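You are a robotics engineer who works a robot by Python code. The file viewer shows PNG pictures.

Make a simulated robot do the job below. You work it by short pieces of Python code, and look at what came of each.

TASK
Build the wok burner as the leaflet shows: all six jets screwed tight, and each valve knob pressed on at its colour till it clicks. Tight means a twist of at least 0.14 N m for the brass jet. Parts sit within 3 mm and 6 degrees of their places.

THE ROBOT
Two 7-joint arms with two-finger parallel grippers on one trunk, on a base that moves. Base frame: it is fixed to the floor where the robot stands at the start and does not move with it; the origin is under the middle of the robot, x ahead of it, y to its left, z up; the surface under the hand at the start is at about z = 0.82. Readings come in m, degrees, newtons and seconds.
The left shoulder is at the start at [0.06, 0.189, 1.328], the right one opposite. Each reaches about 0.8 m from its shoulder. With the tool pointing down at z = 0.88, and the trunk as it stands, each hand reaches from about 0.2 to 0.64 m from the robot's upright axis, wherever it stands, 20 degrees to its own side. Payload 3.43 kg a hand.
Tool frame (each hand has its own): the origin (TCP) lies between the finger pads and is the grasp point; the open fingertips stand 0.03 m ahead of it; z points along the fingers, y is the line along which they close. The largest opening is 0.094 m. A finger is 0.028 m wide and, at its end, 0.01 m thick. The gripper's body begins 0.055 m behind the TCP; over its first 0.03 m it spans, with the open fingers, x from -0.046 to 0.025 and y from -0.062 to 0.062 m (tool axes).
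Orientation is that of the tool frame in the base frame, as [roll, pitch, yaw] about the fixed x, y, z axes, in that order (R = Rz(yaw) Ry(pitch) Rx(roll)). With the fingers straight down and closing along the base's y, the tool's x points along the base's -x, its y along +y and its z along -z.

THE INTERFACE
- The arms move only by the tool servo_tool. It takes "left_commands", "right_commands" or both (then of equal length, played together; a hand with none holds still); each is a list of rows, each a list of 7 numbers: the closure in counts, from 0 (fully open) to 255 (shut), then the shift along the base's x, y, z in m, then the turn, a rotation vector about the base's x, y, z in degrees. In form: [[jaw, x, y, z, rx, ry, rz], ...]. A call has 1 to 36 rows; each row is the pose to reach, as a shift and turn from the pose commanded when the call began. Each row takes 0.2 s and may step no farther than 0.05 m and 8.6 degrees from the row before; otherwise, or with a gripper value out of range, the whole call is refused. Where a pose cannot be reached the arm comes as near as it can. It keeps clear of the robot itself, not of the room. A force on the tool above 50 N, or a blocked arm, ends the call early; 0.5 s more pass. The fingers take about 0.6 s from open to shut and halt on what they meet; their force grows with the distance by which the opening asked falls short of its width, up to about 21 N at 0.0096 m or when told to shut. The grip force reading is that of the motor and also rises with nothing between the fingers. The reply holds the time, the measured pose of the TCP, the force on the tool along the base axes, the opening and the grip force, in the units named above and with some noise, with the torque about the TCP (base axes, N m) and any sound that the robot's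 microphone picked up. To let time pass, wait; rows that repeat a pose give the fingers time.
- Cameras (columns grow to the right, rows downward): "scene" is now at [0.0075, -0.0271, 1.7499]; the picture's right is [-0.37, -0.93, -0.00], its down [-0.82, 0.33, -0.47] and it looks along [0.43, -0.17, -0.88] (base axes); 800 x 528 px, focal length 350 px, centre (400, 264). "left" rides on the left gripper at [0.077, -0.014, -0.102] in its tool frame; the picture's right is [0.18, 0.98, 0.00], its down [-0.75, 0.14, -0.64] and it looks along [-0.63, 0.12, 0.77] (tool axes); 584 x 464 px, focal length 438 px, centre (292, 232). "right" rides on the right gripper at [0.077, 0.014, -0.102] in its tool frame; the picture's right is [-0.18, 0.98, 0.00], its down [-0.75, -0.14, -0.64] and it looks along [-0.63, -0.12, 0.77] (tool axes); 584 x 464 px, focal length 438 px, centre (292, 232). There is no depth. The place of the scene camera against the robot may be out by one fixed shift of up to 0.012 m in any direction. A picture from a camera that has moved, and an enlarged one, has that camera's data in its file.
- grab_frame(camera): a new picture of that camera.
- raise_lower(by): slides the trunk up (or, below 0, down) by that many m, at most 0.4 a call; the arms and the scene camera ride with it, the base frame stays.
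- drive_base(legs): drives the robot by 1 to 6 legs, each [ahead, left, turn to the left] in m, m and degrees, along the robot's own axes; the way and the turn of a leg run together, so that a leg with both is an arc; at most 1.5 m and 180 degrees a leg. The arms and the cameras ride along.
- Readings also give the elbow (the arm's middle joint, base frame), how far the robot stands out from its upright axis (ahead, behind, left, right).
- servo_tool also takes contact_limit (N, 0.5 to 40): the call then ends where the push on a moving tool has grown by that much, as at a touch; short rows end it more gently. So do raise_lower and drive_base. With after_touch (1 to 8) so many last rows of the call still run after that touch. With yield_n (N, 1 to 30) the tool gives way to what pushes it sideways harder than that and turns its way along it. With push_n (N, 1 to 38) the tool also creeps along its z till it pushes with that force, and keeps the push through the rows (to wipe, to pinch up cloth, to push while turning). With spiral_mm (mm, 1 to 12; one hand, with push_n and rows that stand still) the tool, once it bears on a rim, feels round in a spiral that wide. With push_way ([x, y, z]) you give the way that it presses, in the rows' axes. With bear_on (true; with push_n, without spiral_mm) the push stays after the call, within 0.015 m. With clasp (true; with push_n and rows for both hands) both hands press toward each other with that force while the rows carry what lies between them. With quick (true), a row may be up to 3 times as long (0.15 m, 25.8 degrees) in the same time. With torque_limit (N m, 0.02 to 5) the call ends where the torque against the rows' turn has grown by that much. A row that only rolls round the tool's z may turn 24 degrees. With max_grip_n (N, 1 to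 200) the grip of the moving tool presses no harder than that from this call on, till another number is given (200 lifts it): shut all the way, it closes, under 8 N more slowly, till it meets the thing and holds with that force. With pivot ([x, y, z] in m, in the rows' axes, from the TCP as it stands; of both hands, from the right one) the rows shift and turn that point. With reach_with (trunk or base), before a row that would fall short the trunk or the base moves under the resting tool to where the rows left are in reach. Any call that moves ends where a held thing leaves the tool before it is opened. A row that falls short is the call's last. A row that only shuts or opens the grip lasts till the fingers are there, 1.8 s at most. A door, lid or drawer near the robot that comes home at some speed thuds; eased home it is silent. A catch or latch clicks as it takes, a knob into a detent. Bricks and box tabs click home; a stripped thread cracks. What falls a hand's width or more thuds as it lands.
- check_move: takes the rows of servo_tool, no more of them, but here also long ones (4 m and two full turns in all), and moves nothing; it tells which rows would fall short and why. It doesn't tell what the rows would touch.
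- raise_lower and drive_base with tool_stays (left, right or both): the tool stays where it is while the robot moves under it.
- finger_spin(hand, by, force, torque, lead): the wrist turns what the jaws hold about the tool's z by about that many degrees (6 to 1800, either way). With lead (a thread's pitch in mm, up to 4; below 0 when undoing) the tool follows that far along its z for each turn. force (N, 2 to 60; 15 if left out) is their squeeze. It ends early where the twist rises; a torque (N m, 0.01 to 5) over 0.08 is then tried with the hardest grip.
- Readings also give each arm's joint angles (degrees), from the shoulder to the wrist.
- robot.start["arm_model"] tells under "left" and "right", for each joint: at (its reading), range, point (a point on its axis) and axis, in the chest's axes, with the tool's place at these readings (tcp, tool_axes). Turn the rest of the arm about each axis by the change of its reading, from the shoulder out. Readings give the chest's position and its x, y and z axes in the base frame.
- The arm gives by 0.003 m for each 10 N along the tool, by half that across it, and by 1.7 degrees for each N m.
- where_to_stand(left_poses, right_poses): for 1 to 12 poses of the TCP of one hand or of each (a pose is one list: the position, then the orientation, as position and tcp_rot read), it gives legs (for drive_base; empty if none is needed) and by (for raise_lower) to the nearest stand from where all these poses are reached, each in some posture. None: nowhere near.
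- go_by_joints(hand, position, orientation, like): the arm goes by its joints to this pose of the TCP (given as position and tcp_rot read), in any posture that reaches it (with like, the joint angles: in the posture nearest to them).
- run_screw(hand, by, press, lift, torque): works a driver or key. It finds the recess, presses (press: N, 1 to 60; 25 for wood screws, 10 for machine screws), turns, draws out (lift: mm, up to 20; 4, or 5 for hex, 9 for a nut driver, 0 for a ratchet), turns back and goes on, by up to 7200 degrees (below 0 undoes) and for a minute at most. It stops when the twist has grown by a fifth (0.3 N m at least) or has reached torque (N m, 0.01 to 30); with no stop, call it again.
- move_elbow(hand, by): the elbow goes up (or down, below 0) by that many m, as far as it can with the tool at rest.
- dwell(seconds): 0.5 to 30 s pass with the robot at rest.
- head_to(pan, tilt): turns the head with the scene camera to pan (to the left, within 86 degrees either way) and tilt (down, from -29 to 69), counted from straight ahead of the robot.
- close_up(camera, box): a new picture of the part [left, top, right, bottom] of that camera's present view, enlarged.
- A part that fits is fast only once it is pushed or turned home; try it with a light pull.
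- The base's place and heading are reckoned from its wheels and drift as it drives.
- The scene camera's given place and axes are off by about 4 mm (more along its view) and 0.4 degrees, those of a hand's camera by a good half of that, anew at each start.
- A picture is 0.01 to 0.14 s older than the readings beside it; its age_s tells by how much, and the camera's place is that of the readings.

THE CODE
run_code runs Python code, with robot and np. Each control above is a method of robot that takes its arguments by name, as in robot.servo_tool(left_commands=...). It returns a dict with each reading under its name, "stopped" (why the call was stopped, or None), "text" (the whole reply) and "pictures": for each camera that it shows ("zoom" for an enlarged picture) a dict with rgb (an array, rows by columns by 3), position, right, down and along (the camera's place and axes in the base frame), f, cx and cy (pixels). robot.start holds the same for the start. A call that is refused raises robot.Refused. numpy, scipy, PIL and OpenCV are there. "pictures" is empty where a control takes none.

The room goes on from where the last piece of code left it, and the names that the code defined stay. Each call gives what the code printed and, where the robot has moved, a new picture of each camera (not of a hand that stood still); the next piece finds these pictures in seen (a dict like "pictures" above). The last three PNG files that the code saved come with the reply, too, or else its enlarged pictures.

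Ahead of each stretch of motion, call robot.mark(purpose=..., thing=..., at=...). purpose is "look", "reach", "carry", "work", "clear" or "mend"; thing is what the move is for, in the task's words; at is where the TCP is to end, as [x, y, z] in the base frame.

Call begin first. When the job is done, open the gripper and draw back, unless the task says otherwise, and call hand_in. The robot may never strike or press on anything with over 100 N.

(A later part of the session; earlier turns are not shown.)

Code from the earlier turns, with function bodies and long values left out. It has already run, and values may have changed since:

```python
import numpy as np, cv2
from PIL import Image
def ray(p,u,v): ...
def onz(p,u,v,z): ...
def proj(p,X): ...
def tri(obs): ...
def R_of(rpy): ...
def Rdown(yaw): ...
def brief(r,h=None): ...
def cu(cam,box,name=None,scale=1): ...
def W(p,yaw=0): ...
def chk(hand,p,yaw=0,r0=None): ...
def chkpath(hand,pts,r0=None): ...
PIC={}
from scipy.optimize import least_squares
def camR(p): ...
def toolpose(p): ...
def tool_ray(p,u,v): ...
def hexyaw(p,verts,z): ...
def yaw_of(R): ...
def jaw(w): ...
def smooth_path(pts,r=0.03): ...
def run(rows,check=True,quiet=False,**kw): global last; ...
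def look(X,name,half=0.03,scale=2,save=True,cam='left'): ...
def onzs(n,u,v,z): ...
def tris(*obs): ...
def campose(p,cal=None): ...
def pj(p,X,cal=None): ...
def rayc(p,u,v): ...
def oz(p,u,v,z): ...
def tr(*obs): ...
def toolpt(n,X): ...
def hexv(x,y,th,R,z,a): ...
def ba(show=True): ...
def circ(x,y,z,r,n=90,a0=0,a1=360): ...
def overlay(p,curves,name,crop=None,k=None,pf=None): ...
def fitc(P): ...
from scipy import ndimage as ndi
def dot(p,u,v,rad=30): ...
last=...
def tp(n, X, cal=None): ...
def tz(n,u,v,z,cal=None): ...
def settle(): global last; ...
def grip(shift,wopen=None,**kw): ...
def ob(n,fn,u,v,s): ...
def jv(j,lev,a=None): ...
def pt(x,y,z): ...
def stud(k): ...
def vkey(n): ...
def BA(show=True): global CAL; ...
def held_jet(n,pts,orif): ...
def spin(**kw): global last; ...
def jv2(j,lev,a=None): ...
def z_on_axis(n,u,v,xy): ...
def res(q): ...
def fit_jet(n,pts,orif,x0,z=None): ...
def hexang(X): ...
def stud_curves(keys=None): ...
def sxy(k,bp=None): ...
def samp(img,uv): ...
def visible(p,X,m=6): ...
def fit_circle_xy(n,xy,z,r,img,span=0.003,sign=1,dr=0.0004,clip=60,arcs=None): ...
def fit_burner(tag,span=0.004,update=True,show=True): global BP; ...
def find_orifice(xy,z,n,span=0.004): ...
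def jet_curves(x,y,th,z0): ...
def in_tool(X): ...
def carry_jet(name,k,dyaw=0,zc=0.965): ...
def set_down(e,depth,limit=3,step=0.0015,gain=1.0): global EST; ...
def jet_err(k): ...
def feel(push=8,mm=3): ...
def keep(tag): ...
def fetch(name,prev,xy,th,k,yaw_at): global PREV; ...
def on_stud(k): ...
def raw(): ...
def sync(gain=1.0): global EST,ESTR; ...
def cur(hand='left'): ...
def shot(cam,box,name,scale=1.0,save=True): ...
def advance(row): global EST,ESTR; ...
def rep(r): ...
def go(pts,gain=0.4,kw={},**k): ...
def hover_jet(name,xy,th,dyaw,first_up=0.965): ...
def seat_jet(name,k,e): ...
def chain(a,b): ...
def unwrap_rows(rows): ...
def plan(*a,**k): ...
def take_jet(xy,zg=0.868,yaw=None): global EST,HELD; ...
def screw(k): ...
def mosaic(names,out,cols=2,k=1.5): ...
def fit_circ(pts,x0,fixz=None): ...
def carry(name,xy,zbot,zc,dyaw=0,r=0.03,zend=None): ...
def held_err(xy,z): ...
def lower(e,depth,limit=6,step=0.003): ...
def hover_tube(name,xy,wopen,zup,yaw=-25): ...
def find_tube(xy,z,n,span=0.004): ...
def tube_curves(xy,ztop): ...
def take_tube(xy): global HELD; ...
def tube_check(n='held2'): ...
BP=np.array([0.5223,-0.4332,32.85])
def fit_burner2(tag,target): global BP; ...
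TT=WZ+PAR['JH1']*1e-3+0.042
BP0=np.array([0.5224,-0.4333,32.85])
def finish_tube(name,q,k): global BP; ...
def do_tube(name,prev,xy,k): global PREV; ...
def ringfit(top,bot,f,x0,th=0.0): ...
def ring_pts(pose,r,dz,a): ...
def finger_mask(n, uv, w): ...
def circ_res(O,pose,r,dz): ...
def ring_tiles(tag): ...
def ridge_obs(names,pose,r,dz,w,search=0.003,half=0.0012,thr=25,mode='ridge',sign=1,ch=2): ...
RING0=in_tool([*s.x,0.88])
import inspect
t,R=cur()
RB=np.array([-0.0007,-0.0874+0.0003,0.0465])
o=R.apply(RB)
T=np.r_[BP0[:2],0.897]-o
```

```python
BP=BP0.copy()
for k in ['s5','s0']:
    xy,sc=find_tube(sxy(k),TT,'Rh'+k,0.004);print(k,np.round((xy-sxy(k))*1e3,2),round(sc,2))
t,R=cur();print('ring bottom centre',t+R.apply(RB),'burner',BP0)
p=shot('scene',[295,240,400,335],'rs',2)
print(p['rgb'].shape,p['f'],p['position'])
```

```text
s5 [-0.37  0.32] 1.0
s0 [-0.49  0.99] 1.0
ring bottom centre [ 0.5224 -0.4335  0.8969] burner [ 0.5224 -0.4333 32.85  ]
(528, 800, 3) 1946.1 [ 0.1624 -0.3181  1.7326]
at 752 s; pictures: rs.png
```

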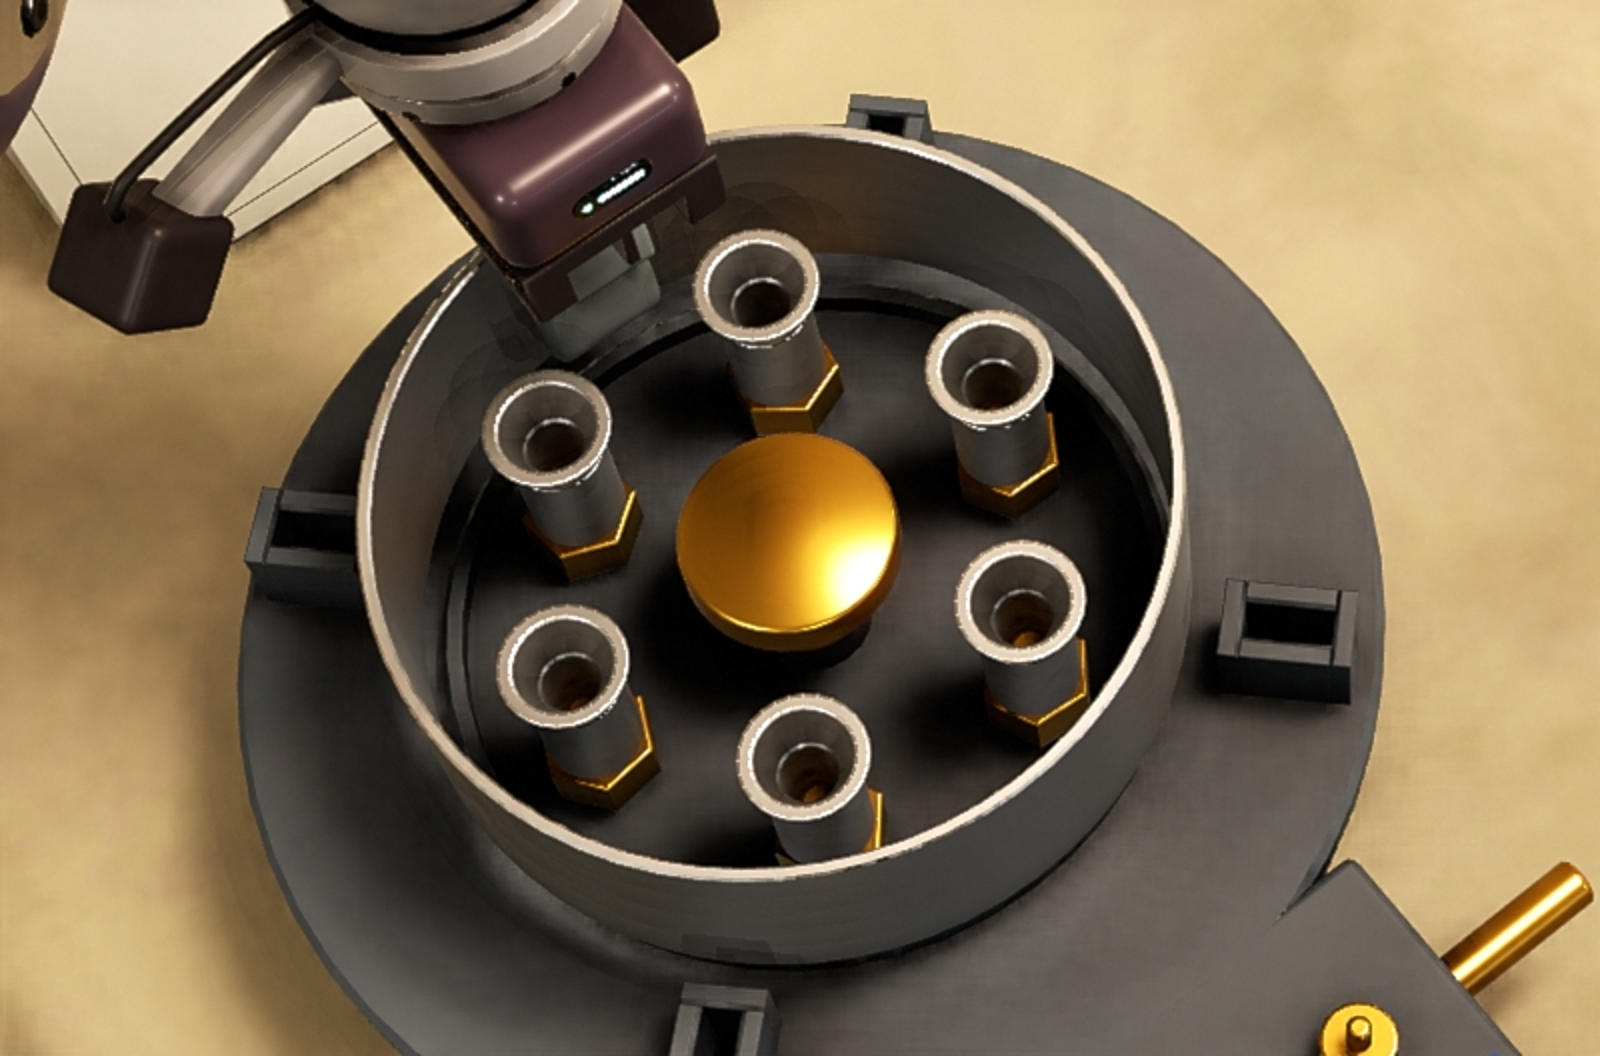

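```python
p=PIC['rs'];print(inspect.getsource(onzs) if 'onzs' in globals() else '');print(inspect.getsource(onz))
def sz(n,u,v,z):
    p=PIC[n];s=p.get('scale',1);d=p['along']+p['right']*(u/s-p['cx'])/p['f']+p['down']*(v/s-p['cy'])/p['f'];return p['position']+d*(z-p['position'][2])/d[2]
tb=np.array([sz('rs',u,v,0.939) for u,v in [(757,289),(989,367),(1021,601),(804,756),(564,666),(547,429)]]);c=tb.mean(0);print(c,np.linalg.norm(tb-c,axis=1))
img=ndi.gaussian_filter(p['rgb'].astype(float).mean(2),0.7)
def ringfit(n,c,z,img,skip=(-25,35)):
    P=[]
    for a in np.arange(skip[1],360+skip[0],4):
        ds=np.arange(0.080,0.096,0.0001);X=np.c_[c[0]+ds*np.cos(np.radians(a)),c[1]+ds*np.sin(np.radians(a)),0*ds+z]
        uv=proj(PIC[n],X);pr=samp(img,uv);h=11
        sc=np.array([pr[j-h+3:j+h-2].mean()-0.5*(pr[j-2*h:j-h-3].mean()+pr[j+h+3:j+2*h].mean()) for j in range(2*h,len(ds)-2*h)])
        if sc.max()>40: P.append(X[2*h+sc.argmax()])
    P=np.array(P);s=least_squares(lambda q:(np.hypot(P[:,0]-q[0],P[:,1]-q[1])-q[2])*1e3,[c[0],c[1],0.088],loss='soft_l1',f_scale=0.3)
    return s.x,len(P),np.std(s.fun)
for z in (0.955,0.957):
    q,n,sd=ringfit('rs',c,z,img);print(z,q,n,sd,(q[:2]-c[:2])*1e3)
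```

```text
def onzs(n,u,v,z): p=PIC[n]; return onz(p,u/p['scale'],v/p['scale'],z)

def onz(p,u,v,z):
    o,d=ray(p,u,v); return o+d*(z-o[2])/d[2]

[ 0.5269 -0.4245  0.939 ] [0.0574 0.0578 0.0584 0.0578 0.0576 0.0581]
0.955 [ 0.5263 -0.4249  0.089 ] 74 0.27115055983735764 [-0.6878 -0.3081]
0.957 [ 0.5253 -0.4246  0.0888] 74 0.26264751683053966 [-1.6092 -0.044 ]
at 752 s; pictures: none, as the robot has not moved
```

```python
t,R=cur();e=np.array([0.0,-0.0004,(t+R.apply(RB))[2]-0.881])
robot.mark(purpose='carry',thing='wind ring',at=[t[0],t[1],t[2]-e[2]])
r=lower(e,0.003,limit=6,step=0.003)
t,R=cur();print('ring bottom centre',t+R.apply(RB))
shot('scene',[295,240,400,335],'rs2',1.5)
```

```text
touch {}
t 754.5 tcp [ 0.6109 -0.4305  0.927 ] rd [0.6115, -0.4304, 0.9266] yaw -87.4 tilt(-0.51,0.03) F [-0.86, -0.52, -4.18] T [0.09, -0.28, 0.0] w 0.0066 g 21.0 J7 -46.4 stopped: None {}
ring bottom centre [ 0.5238 -0.4351  0.8811]
at 755 s; pictures: scene, left, rs2.png
```

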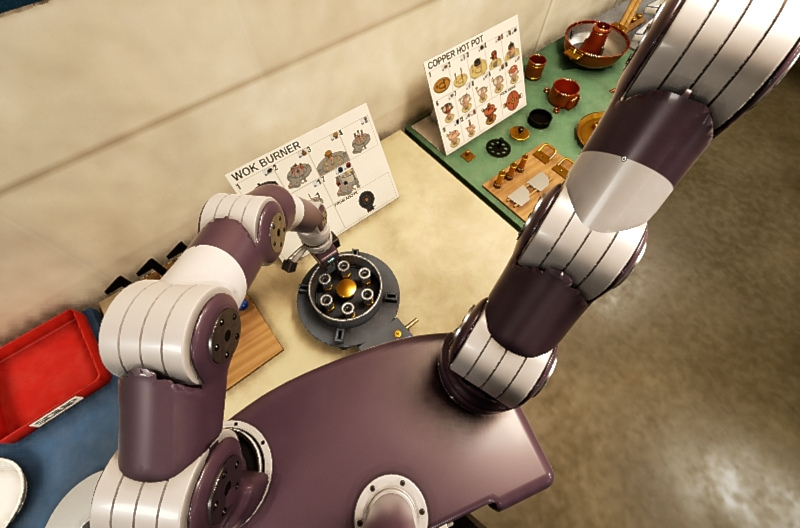

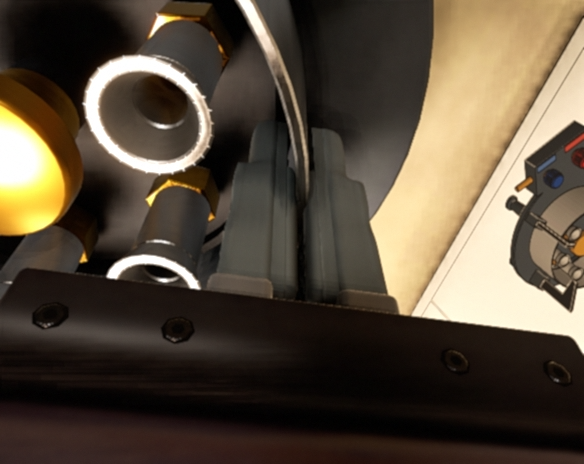

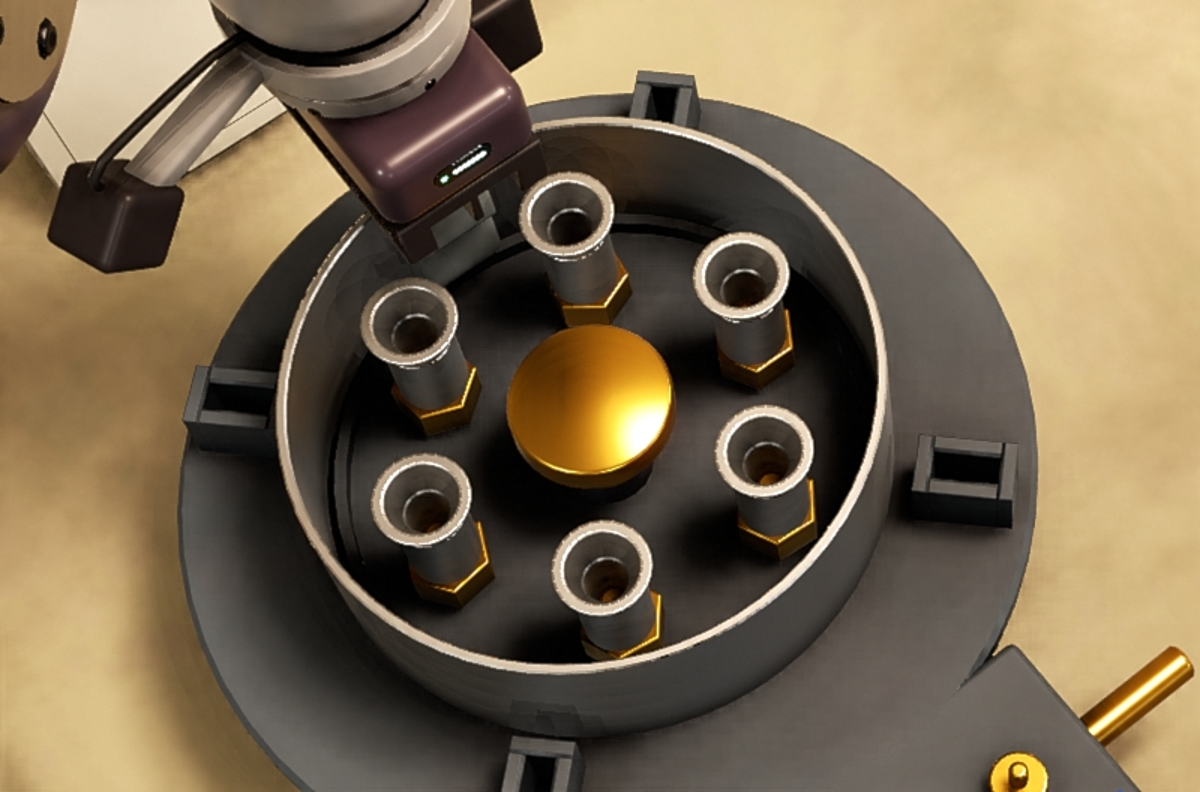

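```python
print([k for k in PIC if PIC[k].get('cam')=='scene'])
print([ (j['range']) for j in robot.start['arm_model']['left']['joints']] if 'joints' in robot.start['arm_model']['left'] else robot.start['arm_model']['left'])
shot('scene',[85,225,205,305],'sup0',1.5)
shot('scene',[275,180,345,226],'lf6',1.5)
```

```text
['sA_board', 'sA_b', 'sB_board', 'c1_s', 'sC_board', 'sD_board', 'sE_b', 'S0s', 'sF_b', 'b', 'sockS', 'sk1', 'sk2', 'sk3', 'sk4', 'rs', 'rs2']
{'at': [-26.02, 15.28, 9.64, 121.77, -0.01, 33.29, 26.03], 'range': [[-129.0, 129.0], [-18.0, 155.0], [-26.0, 95.0], [2.0, 147.0], [-164.0, 164.0], [-115.0, 55.0], [-172.0, 172.0]], 'point': [[0.0585, 0.1895, -0.0996], [0.0583, 0.1896, 0.0004], [0.0958, 0.1713, 0.1536], [0.184, 0.1282, 0.2831], [0.2528, 0.0946, 0.2299], [0.3437, 0.0502, 0.0763], [0.3438, 0.0502, 0.0063]], 'axis': [[-0.0012, 0.0006, 1.0], [0.4387, 0.8986, 0.0], [0.4387, 0.8986, 0.0], [0.4387, 0.8986, 0.0], [-0.4944, 0.2413, 0.8351], [0.4389, 0.8985, 0.0002], [-0.0015, 0.0005, 1.0]], 'slides': [False, False, False, False, False, False, False], 'tcp': [0.344, 0.0501, -0.1287], 'tool_axes': [[-1.0, 0.0, -0.0015], [0.0, 1.0, -0.0005], [0.0015, -0.0005, -1.0]]}
at 755 s; pictures: sup0.png, lf6.png
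```

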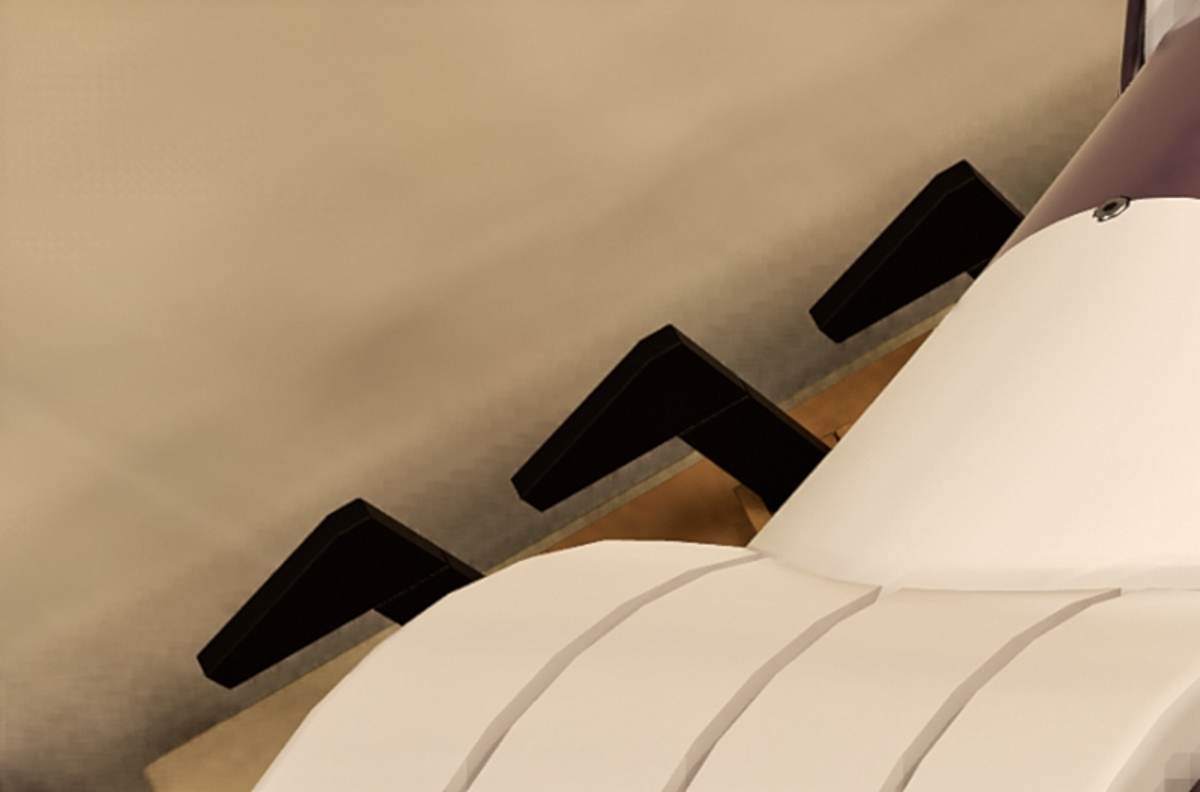

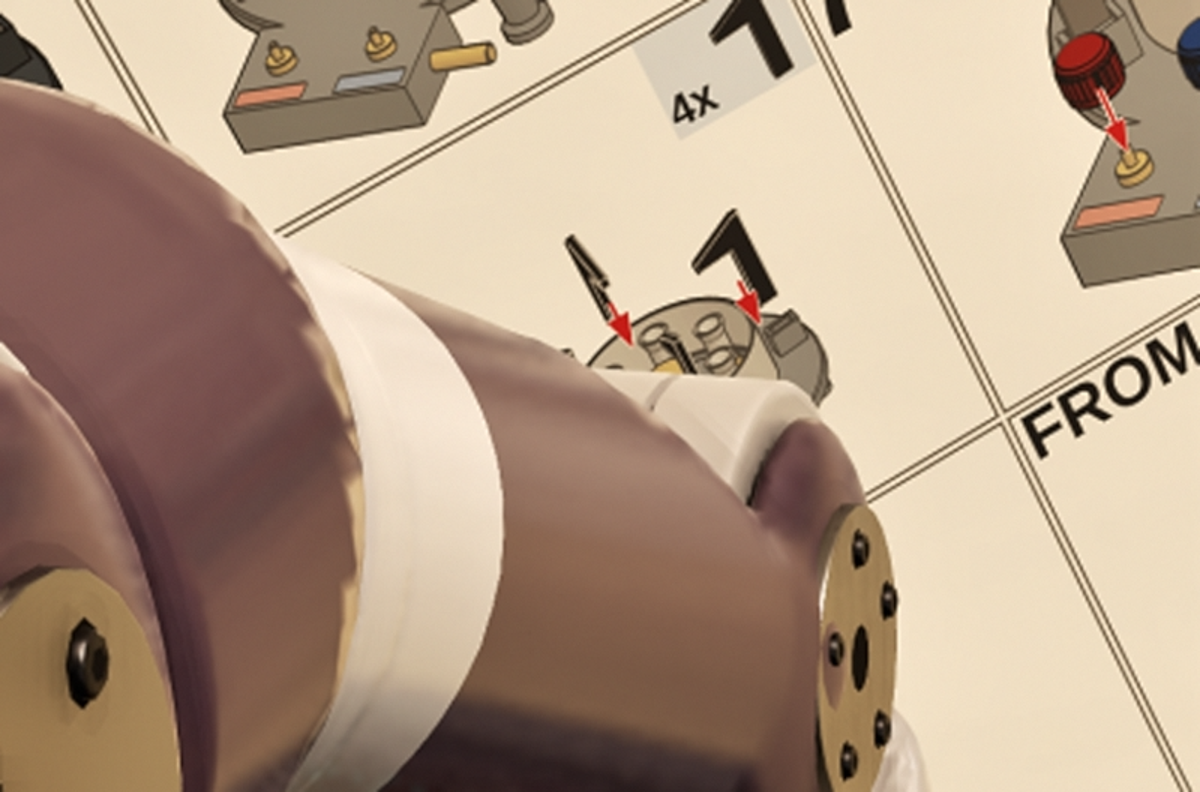

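```python
import os
for k in ['sA_board','sB_board','sC_board','sD_board','S0s']:
    p=PIC[k];print(k,p['position'],p['f'],proj(p,np.array([[0.88,0.015,0.94],[0.88,-0.225,0.94]])).round(0).tolist(),p.get('scale'))
print(sorted(os.listdir('.'))[:200])
print([k for k in PIC if PIC[k].get('cam')!='scene' and not any(c in k for c in ['_0','_1','_2','_3'])][:400])
```

```text
sA_board [ 0.1632 -0.3181  1.7499] 1120.5 [[121.0, 58.0], [407.0, -96.0]] 2
sB_board [ 0.162  -0.3163  1.7516] 1232.5 [[52.0, 46.0], [366.0, -123.0]] 2
sC_board [ 0.1617 -0.3177  1.75  ] 1232.5 [[85.0, 28.0], [399.0, -141.0]] 1.5
sD_board [ 0.1616 -0.315   1.7391] 1120.5 [[114.0, 51.0], [403.0, -105.0]] 2
S0s [ 0.0075 -0.0271  1.7499] 350.1 [[283.0, 159.0], [356.0, 139.0]] 1
['.link', '.mark', '.new', '.shown', 'a.png', 'b.png', 'b1.png', 'b_r.png', 'b_s.png', 'c1.png', 'c1_full.png', 'c1_n.png', 'c1_n3.png', 'c1_o1.png', 'c1_o2.png', 'c1_s.png', 'c1_s1.png', 'c1_s2.png', 'c1_t.png', 'c1_t2.png', 'c1_t3.png', 'c1_z.png', 'c2.png', 'capG.png', 'capH.png', 'capS.png', 'chk.png', 'fA_1.png', 'fA_2.png', 'g.png', 'g1.png', 'g1c.png', 'h1_a.png', 'h1_b.png', 'h1_full.png', 'h2_full.png', 'h2_j.png', 'h2_j0.png', 'h2_r.png', 'held.png', 'held2.png', 'hov.png', 'j1_h.png', 'lA_b.png', 'lA_p.png', 'leaf.png', 'leaf1.png', 'leaf2.png', 'leaf3.png', 'leaf4.png', 'leaf5.png', 'lf6.png', 'm1.png', 'm2.png', 'm3.png', 'now.json', 'o1.png', 'p_s.png', 'pics', 'printed.txt', 'rs.png', 'rs2.png', 'sA_board.png', 'sB_board.png', 'sC_board.png', 'sE_b.png', 'sF_b.png', 'sup0.png', 't3_set.png', 't5_set.png', 'tw.png', 'tw0.png', 'tw1.png', 'z1.png', 'z2.png']
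['lA_b', 'lA_p', 'j1_h', 'h1_a', 'h1_b', 'h1_full', 'h2_j', 'h2_r', 'h2_full', 'h2_j2', 'h2_j0', 'g1', 'tmp', 'g1c', 'c1_held', 'c1_z', 'c1_full', 'c1_t', 'c1_t2', 'c1_n', 'c1_t3', 'c1_n3', 'c1_s1', 'c1_o1', 'c1_o2', 'c1_s2', 'c1_v', 'b1s4', 'b1s3', 'b1s2', 'b1s0', 'b1all', 'hov', 'ringA', 't0A', 'low', 'held', 'bs4', 'bs0', 'bs5', 'ball', 'chk', 'bs1', 'seat', 'all', 'H3', 'L3', 'bs3', 'bs2', 'H4', 'L4', 'H5', 'L5', 'B5', 'B5e', 'tw0', 'tw1', 'H6', 'L6', 'B6', 'B6e', 'tw2', 'tw3', 'capH', 'Hc', 'capG', 'capS', 'Ht0', 'held2', 'Ht5', 'Bt5', 'Ht6', 'Bt6', 'S0r', 'S0l', 'Hr', '_n', 'Hra', 'Hrb', 'Hrc', 'Gra', 'Grb', 'Grc', 'Gr', 'Lra', 'Lrb', 'Lrc', 'Lr', 'a', 'Rh', 'Rhs5', 'Rhs0']
at 755 s; pictures: none, as the robot has not moved
```

```python
Image.fromarray(PIC['sA_board']['rgb']).crop((0,0,480,240)).resize((1440,720),Image.BICUBIC).save('m1.png')
Image.fromarray(PIC['S0s']['rgb']).crop((255,120,385,200)).resize((1300,800),Image.BICUBIC).save('m2.png')
Image.open('z1.png').save('m3.png')
```

```text
at 755 s; pictures: m1.png, m2.png, m3.png
```

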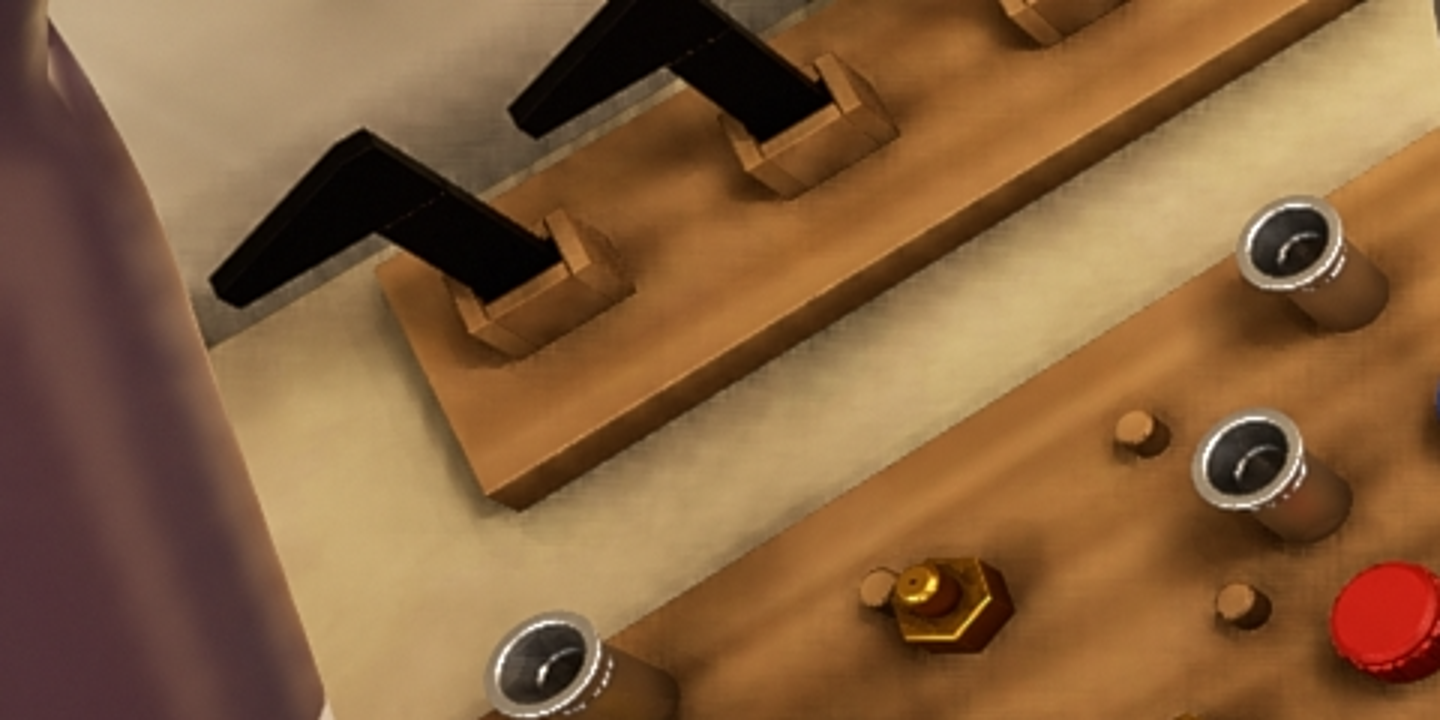

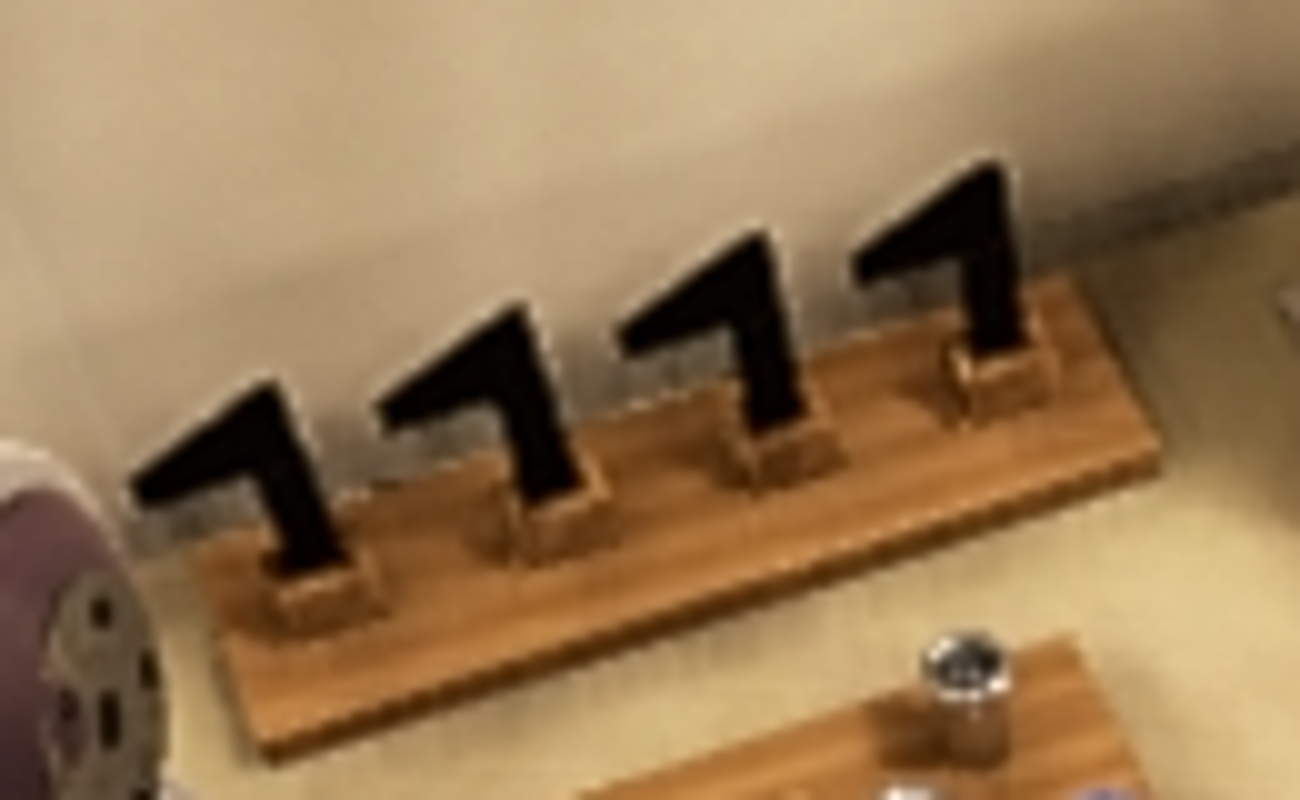

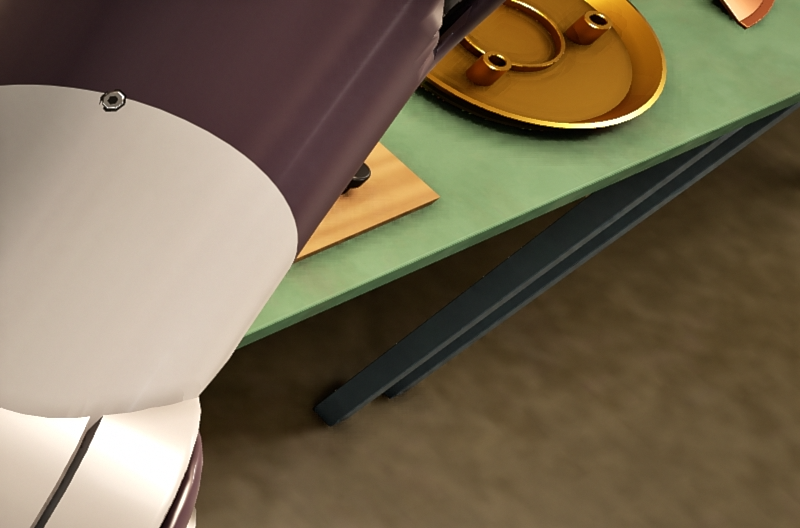

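```python
def sray(n,u,v,s=None):
    p=PIC[n];s=s or p.get('scale',1);d=p['along']+p['right']*(u/s-p['cx'])/p['f']+p['down']*(v/s-p['cy'])/p['f'];return p['position'],d/np.linalg.norm(d)
def spl(n,u,v,s,ax,val):
    o,d=sray(n,u,v,s);return o+d*(val-o[ax])/d[ax]
n='sA_board'
print('rack top corner',spl(n,493,494,3,2,0.832),'bottom',spl(n,517,511,3,2,0.82),'far',spl(n,377,270,3,2,0.832))
A=spl(n,514,358,3,2,0.832);B=spl(n,635,290,3,2,0.832);print('socket1 base',A,B)
print('socket2 base',spl(n,785,199,3,2,0.832),spl(n,900,132,3,2,0.832))
xs=A[0]
print('socket top near corners',spl(n,467,330,3,0,xs),spl(n,594,262,3,0,xs))
for nm,(u,v) in dict(top_out=(368,141),top_in=(345,153),tip_top=(220,291),tip_bot=(240,307),crook=(376,231),back_mid=(447,194),leg_in=(487,303),leg_out=(563,261)).items(): print(nm,spl(n,u,v,3,0,xs+0.006))
print('thickness', spl(n,362,127,3,2,0.935),spl(n,368,141,3,2,0.935))
for u,v in [(272,383),(520,302),(760,230),(997,160)]:
    o,d=sray('S0s',255+u/10,120+v/10,1);print(o+d*(0.93-o[2])/d[2])
```

```text
rack top corner [0.8512 0.0613 0.832 ] bottom [0.8508 0.0625 0.82  ] far [0.9417 0.0661 0.832 ]
socket1 base [0.8893 0.0429 0.832 ] [0.8893 0.0074 0.832 ]
socket2 base [ 0.8914 -0.0384  0.832 ] [ 0.8922 -0.074   0.832 ]
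socket top near corners [0.8893 0.0425 0.8531] [0.8893 0.0068 0.852 ]
top_out [0.8953 0.0138 0.9333]
top_in [0.8953 0.0198 0.9334]
tip_top [0.8953 0.0693 0.9095]
tip_bot [0.8953 0.0707 0.9002]
crook [0.8953 0.0338 0.9008]
back_mid [0.8953 0.0149 0.9002]
leg_in [0.8953 0.0357 0.8518]
leg_out [0.8953 0.0139 0.8517]
thickness [0.899  0.0131 0.935 ] [0.8938 0.0131 0.935 ]
[0.8957 0.017  0.93  ]
[ 0.9006 -0.0644  0.93  ]
[ 0.9027 -0.1446  0.93  ]
[ 0.9044 -0.2259  0.93  ]
at 755 s; pictures: none, as the robot has not moved
```

```python
SUP=[np.array(x) for x in [(0.890,0.0148),(0.893,-0.0662),(0.896,-0.147),(0.899,-0.228)]]
def sock(phi,r=0.11,B=None):
    B=BP0 if B is None else B
    return B[:2]+r*np.array([np.cos(np.radians(phi)),np.sin(np.radians(phi))])
def pose(xy,z,yaw): return [float(xy[0]),float(xy[1]),z]+Rdown(yaw).as_euler('xyz',degrees=True).tolist()
P=[pose(SUP[0]+[0.01,0],0.925,92),pose(SUP[3]+[0.01,0],0.925,92),pose(SUP[0]+[0.01,0],1.02,92),pose(SUP[3]+[0.01,0],1.02,92)]
for phi,y in ((47.85,-132),(137.85,-42),(227.85,48),(317.85,-42)):
    for z in (0.97,1.06): P.append(pose(sock(phi,0.12),z,y))
print(robot.where_to_stand(left_poses=P)['text'])
for idx in ([0,1,2,3],[0,1,2,3,4,5],[0,1,2,3,4,5,10,11],[0,1,2,3,4,5,6,7],[1,3,8,9],[1,3,6,7,8,9]):
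    print(idx,robot.where_to_stand(left_poses=[P[i] for i in idx])['text'])
```

```text
legs: None
by: None
[0, 1, 2, 3] legs: [[0.15, 0.0, 0.0]]
by: -0.1
[0, 1, 2, 3, 4, 5] legs: [[0.15, 0.0, 0.0]]
by: -0.1
[0, 1, 2, 3, 4, 5, 10, 11] legs: [[0.15, 0.0, 0.0]]
by: -0.1
[0, 1, 2, 3, 4, 5, 6, 7] legs: None
by: None
[1, 3, 8, 9] legs: [[0.075, 0.0, 0.0], [0.0, 0.0, -30.0]]
by: -0.1
[1, 3, 6, 7, 8, 9] legs: None
by: None
at 755 s; pictures: scene
```

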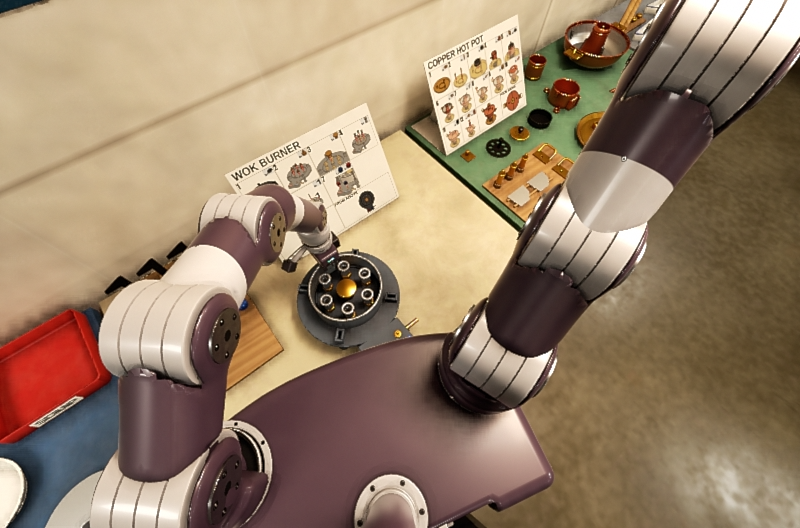

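```python
import time
t,R=cur();y0=yaw_of(R)
ch=np.array(last['chest position']);hd=np.radians(last['robot x, y, heading'][2])
def rel2w(p): c,s=np.cos(hd),np.sin(hd);return np.array([ch[0]+c*p[0]-s*p[1],ch[1]+s*p[0]+c*p[1]])
def probe(xy,z,j7=0,full=False):
    sh=rel2w([0.0585,0.1895]);az=np.degrees(np.arctan2(*(np.array(xy)-sh)[::-1]));yaw=az+j7
    mid=rel2w([0.45,0.15]);rows=[[255,*(np.r_[mid,1.0]-t),0,0,(yaw-y0)/2],[255,*(np.r_[xy,z]-t),0,0,yaw-y0]]
    c=robot.check_move(left_commands=rows)['text']
    return c if full else 'every row' in c
t0=time.time()
for p in ([0.14,-0.03],[0.2,-0.03],[0.2,-0.15],[0.3,0.6],[0.1,0.65]):
    print(p,probe(rel2w(p),0.98,full=True))
print(time.time()-t0)
```

```text
[0.14, -0.03] left hand would fall short: row 2 (row 2: the arm would meet the robot's body; short by 0.065 m and 0.0 degrees; the last pose is in reach with the trunk moved by -0.3 m; with reach_with the robot looks for a place from which the rows are in reach)
[0.2, -0.03] every row is in reach
[0.2, -0.15] every row is in reach
[0.3, 0.6] every row is in reach
[0.1, 0.65] every row is in reach
1.6965255737304688
at 755 s; pictures: scene
```

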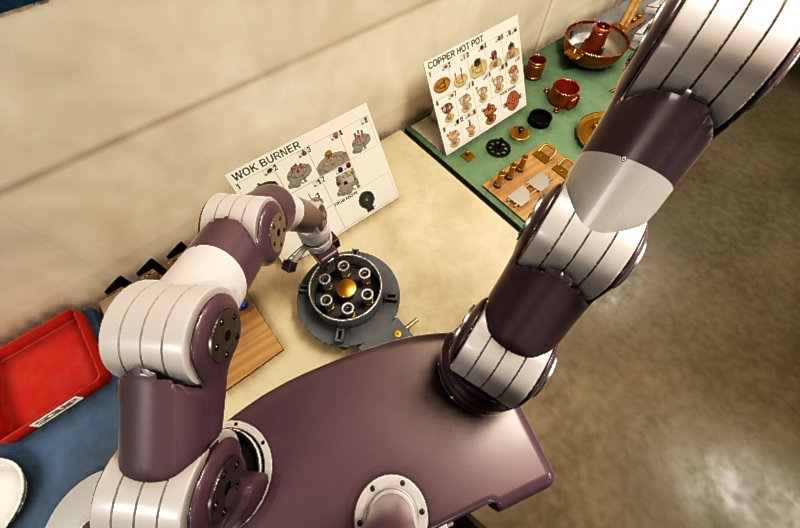

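```python
import re
def short(p,z,j7=0):
    c=probe(rel2w(p),z,j7,full=True)
    if 'every row' in c: return 0
    m=re.findall(r'short by ([\d.]+) m and ([\d.]+)',c);return (float(m[-1][0]),float(m[-1][1]),'body' in c)
t0=time.time()
for z in (0.975,1.06):
    print(z,[(y,short([0.1,y],z)) for y in (0.0,-0.1,-0.2)],[(y,short([0.17,y],z)) for y in (0.0,-0.1,-0.2,-0.3)])
for z in (0.925,0.975,1.02,1.06,1.1):
    print(z,[(a,short(np.array([0.0585,0.1895])+0.7*np.array([np.cos(np.radians(a)),np.sin(np.radians(a))]),z)) for a in (-50,20,70)])
print(time.time()-t0)
```

```text
0.975 [(0.0, (0.104, 1.0, True)), (-0.1, (0.118, 1.0, True)), (-0.2, (0.136, 1.0, True))] [(0.0, (0.03, 1.0, True)), (-0.1, (0.035, 0.0, True)), (-0.2, (0.045, 0.0, True)), (-0.3, (0.051, 0.0, True))]
1.06 [(0.0, (0.125, 1.0, True)), (-0.1, (0.139, 1.0, True)), (-0.2, (0.159, 2.0, True))] [(0.0, (0.075, 2.0, True)), (-0.1, (0.074, 0.0, True)), (-0.2, (0.078, 0.0, True)), (-0.3, (0.083, 0.0, True))]
0.925 [(-50, (0.178, 4.0, False)), (20, (0.161, 18.0, False)), (70, (0.175, 17.0, False))]
0.975 [(-50, (0.172, 4.0, False)), (20, (0.158, 18.0, False)), (70, (0.173, 17.0, False))]
1.02 [(-50, (0.176, 4.0, False)), (20, (0.162, 19.0, False)), (70, (0.174, 17.0, False))]
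1.06 [(-50, (0.182, 4.0, False)), (20, (0.166, 19.0, False)), (70, (0.18, 18.0, False))]
1.1 [(-50, (0.187, 4.0, False)), (20, (0.175, 20.0, False)), (70, (0.192, 19.0, False))]
25.17515778541565
at 755 s; pictures: scene
```

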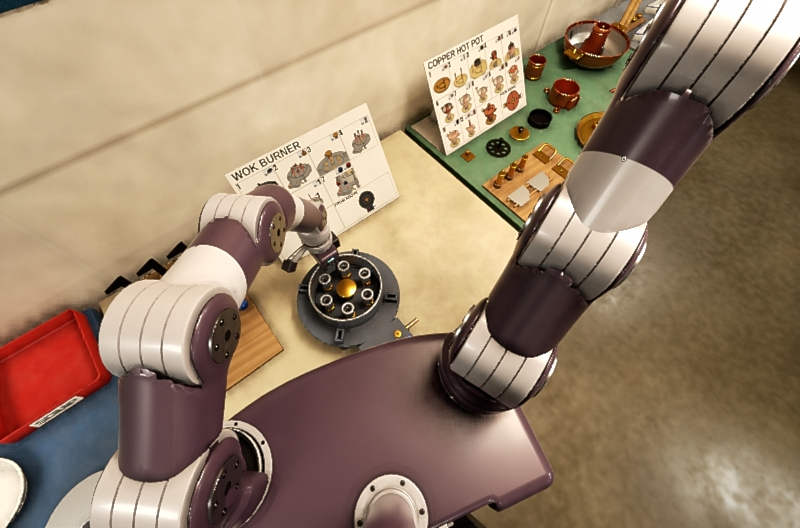

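```python
print(robot.start['stands out'])
shot('right',[0,0,584,464],'a',1.5)
Image.fromarray(PIC['S0s']['rgb']).resize((1600,1056),Image.BICUBIC).save('m1.png')
Image.open('z2.png').save('m2.png')
```

```text
[0.401, 0.23, 0.276, 0.302]
at 755 s; pictures: a.png, m1.png, m2.png
```

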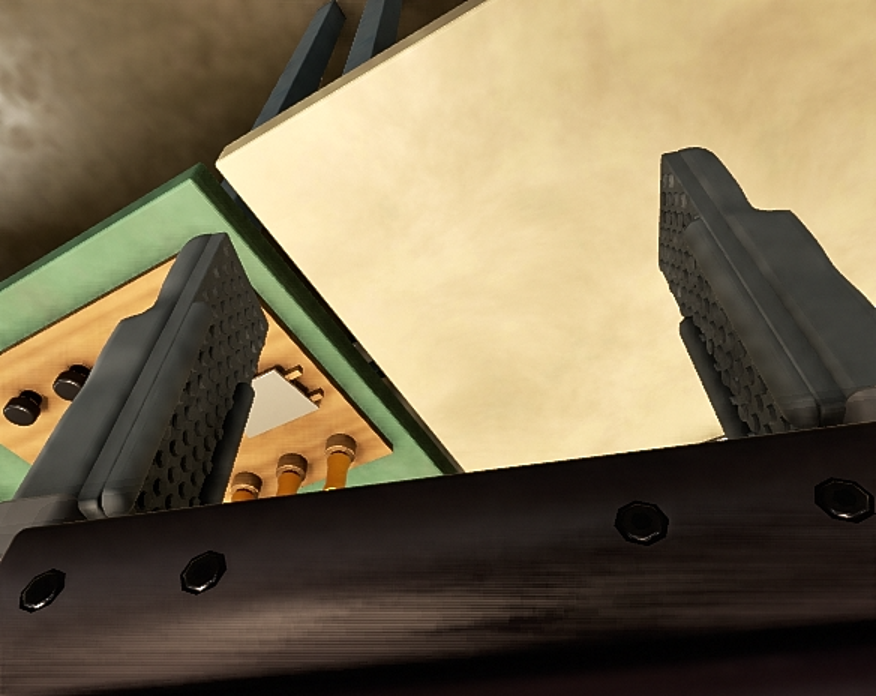

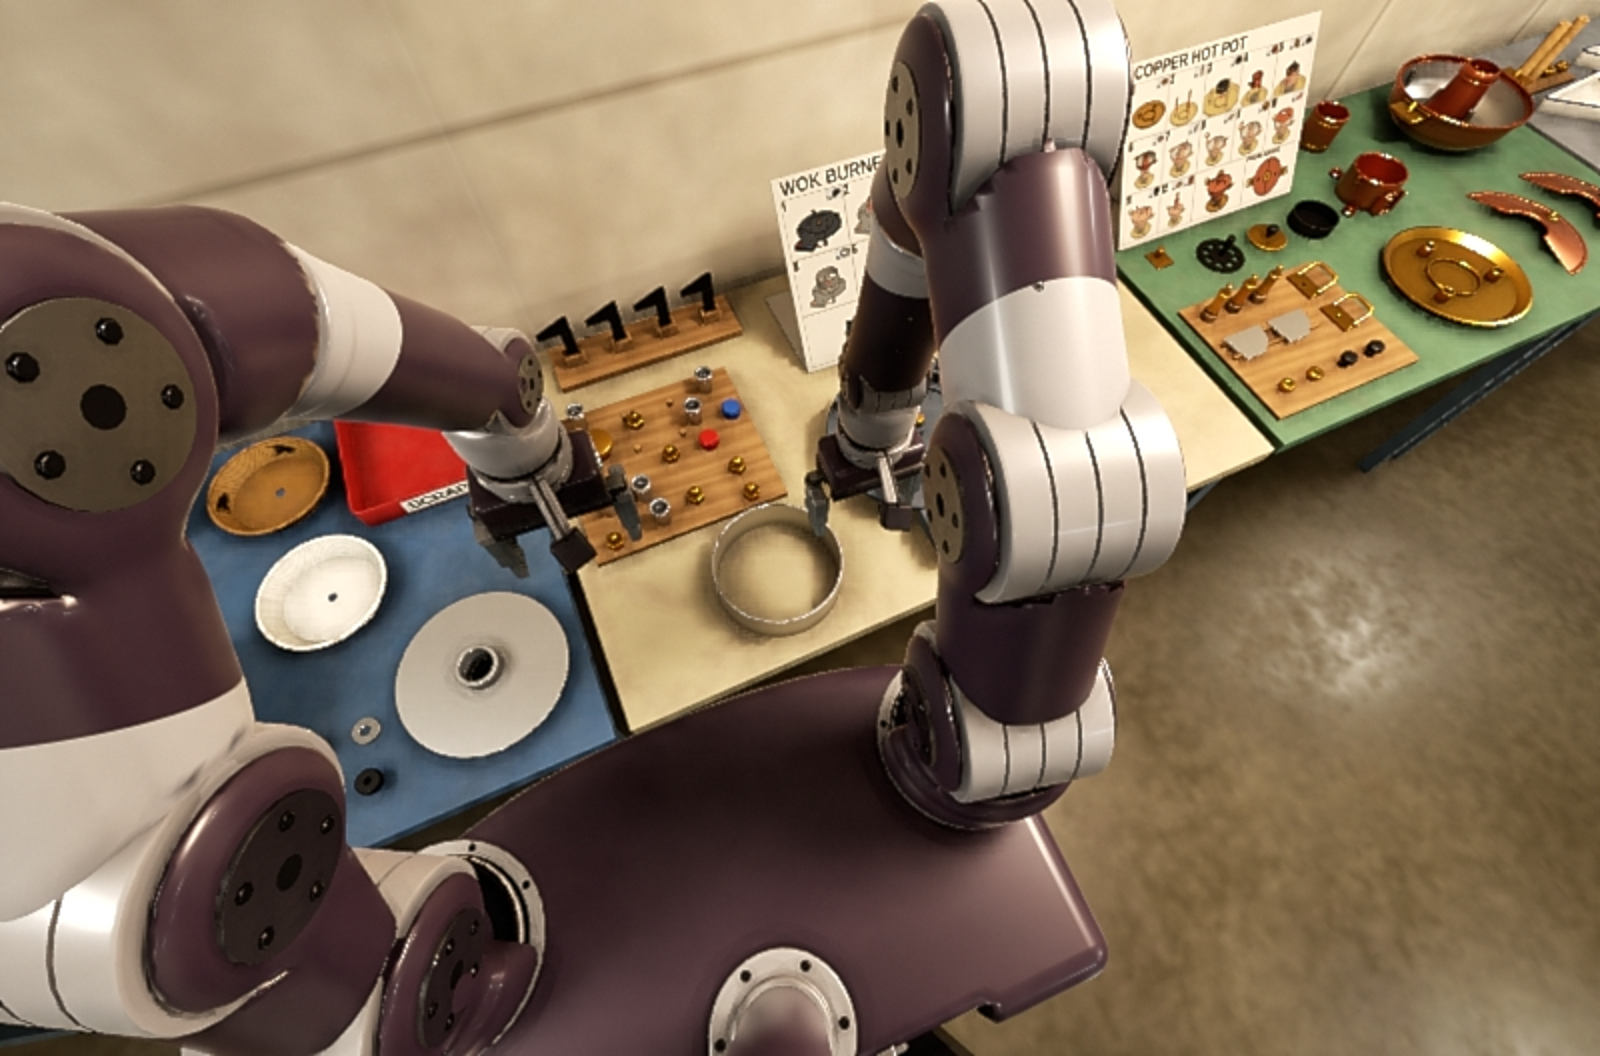

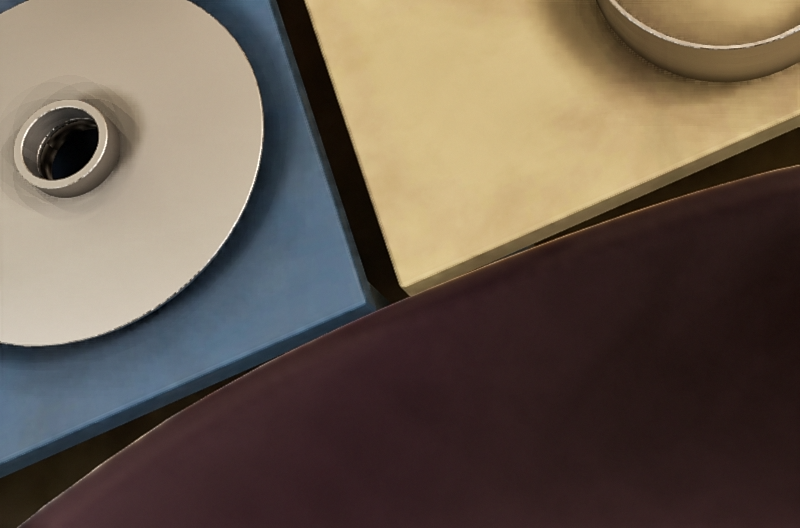

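```python
print(last['stands out'])
S_=np.array([0.0585,0.1895]);U=lambda a:np.array([np.cos(np.radians(a)),np.sin(np.radians(a))])
for z in (0.925,1.0,1.05):
    print(z,[(r,short(S_+r*U(40),z,80)) for r in (0.50,0.515,0.53,0.545)])
for z in (0.975,1.05):
  for j7 in (40,130,-80):
    print(z,j7,[(x,short([x,-0.1],z,j7)) for x in (0.15,0.19)])
```

```text
[0.526, 0.253, 0.275, 0.522]
0.925 [(0.5, 0), (0.515, 0), (0.53, 0), (0.545, 0)]
1.0 [(0.5, 0), (0.515, 0), (0.53, 0), (0.545, 0)]
1.05 [(0.5, 0), (0.515, 0), (0.53, 0), (0.545, 0)]
0.975 40 [(0.15, (0.061, 3.0, True)), (0.19, (0.011, 1.0, True))]
0.975 130 [(0.15, (0.063, 10.0, True)), (0.19, (0.014, 3.0, True))]
0.975 -80 [(0.15, (0.061, 6.0, True)), (0.19, (0.01, 1.0, True))]
1.05 40 [(0.15, (0.139, 7.0, True)), (0.19, (0.098, 6.0, True))]
1.05 130 [(0.15, (0.114, 19.0, True)), (0.19, (0.038, 7.0, True))]
1.05 -80 [(0.15, (0.077, 8.0, True)), (0.19, (0.027, 3.0, True))]
at 755 s; pictures: scene
```

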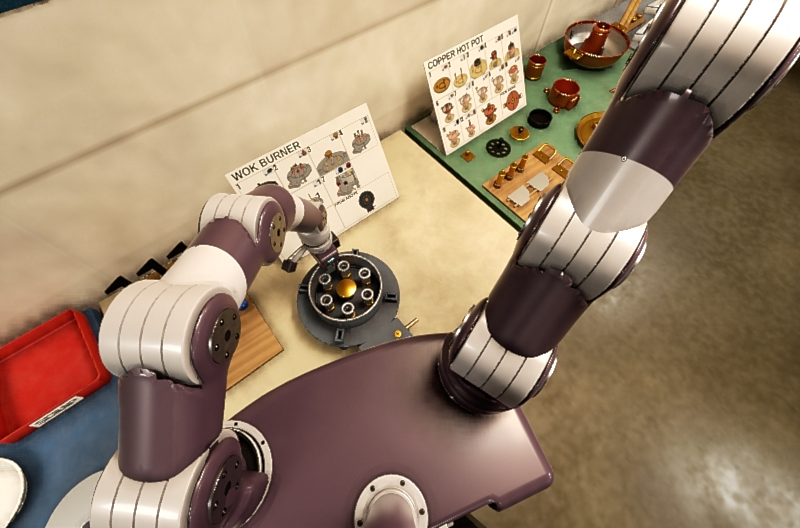

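```python
for z in (0.925,1.05):
    print(z,[(a,r,short(S_+r*U(a),z,80)) for a in (20,50) for r in (0.555,0.57,0.585)])
res=[]
near=[sock(137.85),sock(227.85)];far=[sock(47.85),sock(317.85)];stems=[np.array([0.36,-0.408]),np.array([0.366,-0.478])]
for h in range(-70,-10,5):
    c,s=np.cos(np.radians(h)),np.sin(np.radians(h));Rm=np.array([[c,-s],[s,c]]);best=None
    for bx in np.arange(0.1,0.34,0.005):
        for by in np.arange(-0.4,-0.05,0.005):
            b=np.array([bx,by]);sh=b+Rm@S_
            rr=max(np.linalg.norm(p-sh) for p in SUP+far+near);xr=min(((p-b)@Rm)[0] for p in near)
            if rr>0.54 or xr<0.26: continue
            leg=(np.array([0.31,0.07])-b)@Rm;d=np.hypot(max(0,abs(leg[0])-0.25),max(0,abs(leg[1])-0.275))
            if best is None or d>best[0]: best=(round(d,3),b.round(3),leg.round(3),round(rr,3),round(xr,3),round(min(((p-b)@Rm)[0] for p in stems),3))
    print(h,best)
```

```text
0.925 [(20, 0.555, 0), (20, 0.57, (0.011, 3.0, False)), (20, 0.585, (0.03, 8.0, False)), (50, 0.555, 0), (50, 0.57, (0.011, 2.0, False)), (50, 0.585, (0.031, 6.0, False))]
1.05 [(20, 0.555, 0), (20, 0.57, (0.016, 5.0, False)), (20, 0.585, (0.033, 10.0, False)), (50, 0.555, 0), (50, 0.57, (0.016, 3.0, False)), (50, 0.585, (0.035, 7.0, False))]
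-70 (np.float64(0.0), array([ 0.175, -0.15 ]), array([-0.161,  0.202]), np.float64(0.54), np.float64(0.288), np.float64(0.306))
-65 (np.float64(0.0), array([ 0.175, -0.16 ]), array([-0.151,  0.22 ]), np.float64(0.539), np.float64(0.293), np.float64(0.303))
-60 (np.float64(0.0), array([ 0.18 , -0.185]), array([-0.156,  0.24 ]), np.float64(0.54), np.float64(0.282), np.float64(0.283))
-55 (np.float64(0.0), array([ 0.185, -0.2  ]), array([-0.149,  0.257]), np.float64(0.539), np.float64(0.277), np.float64(0.271))
-50 (np.float64(0.003), array([ 0.195, -0.225]), array([-0.152,  0.278]), np.float64(0.537), np.float64(0.261), np.float64(0.246))
-45 (np.float64(0.015), array([ 0.2 , -0.23]), array([-0.134,  0.29 ]), np.float64(0.537), np.float64(0.262), np.float64(0.239))
-40 (np.float64(0.026), array([ 0.205, -0.235]), array([-0.116,  0.301]), np.float64(0.538), np.float64(0.261), np.float64(0.23))
-35 (np.float64(0.014), array([ 0.22, -0.22]), array([-0.093,  0.289]), np.float64(0.538), np.float64(0.261), np.float64(0.223))
-30 (np.float64(0.0), array([ 0.25, -0.17]), array([-0.068,  0.238]), np.float64(0.539), np.float64(0.26), np.float64(0.214))
-25 None
-20 None
-15 None
at 755 s; pictures: scene
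```

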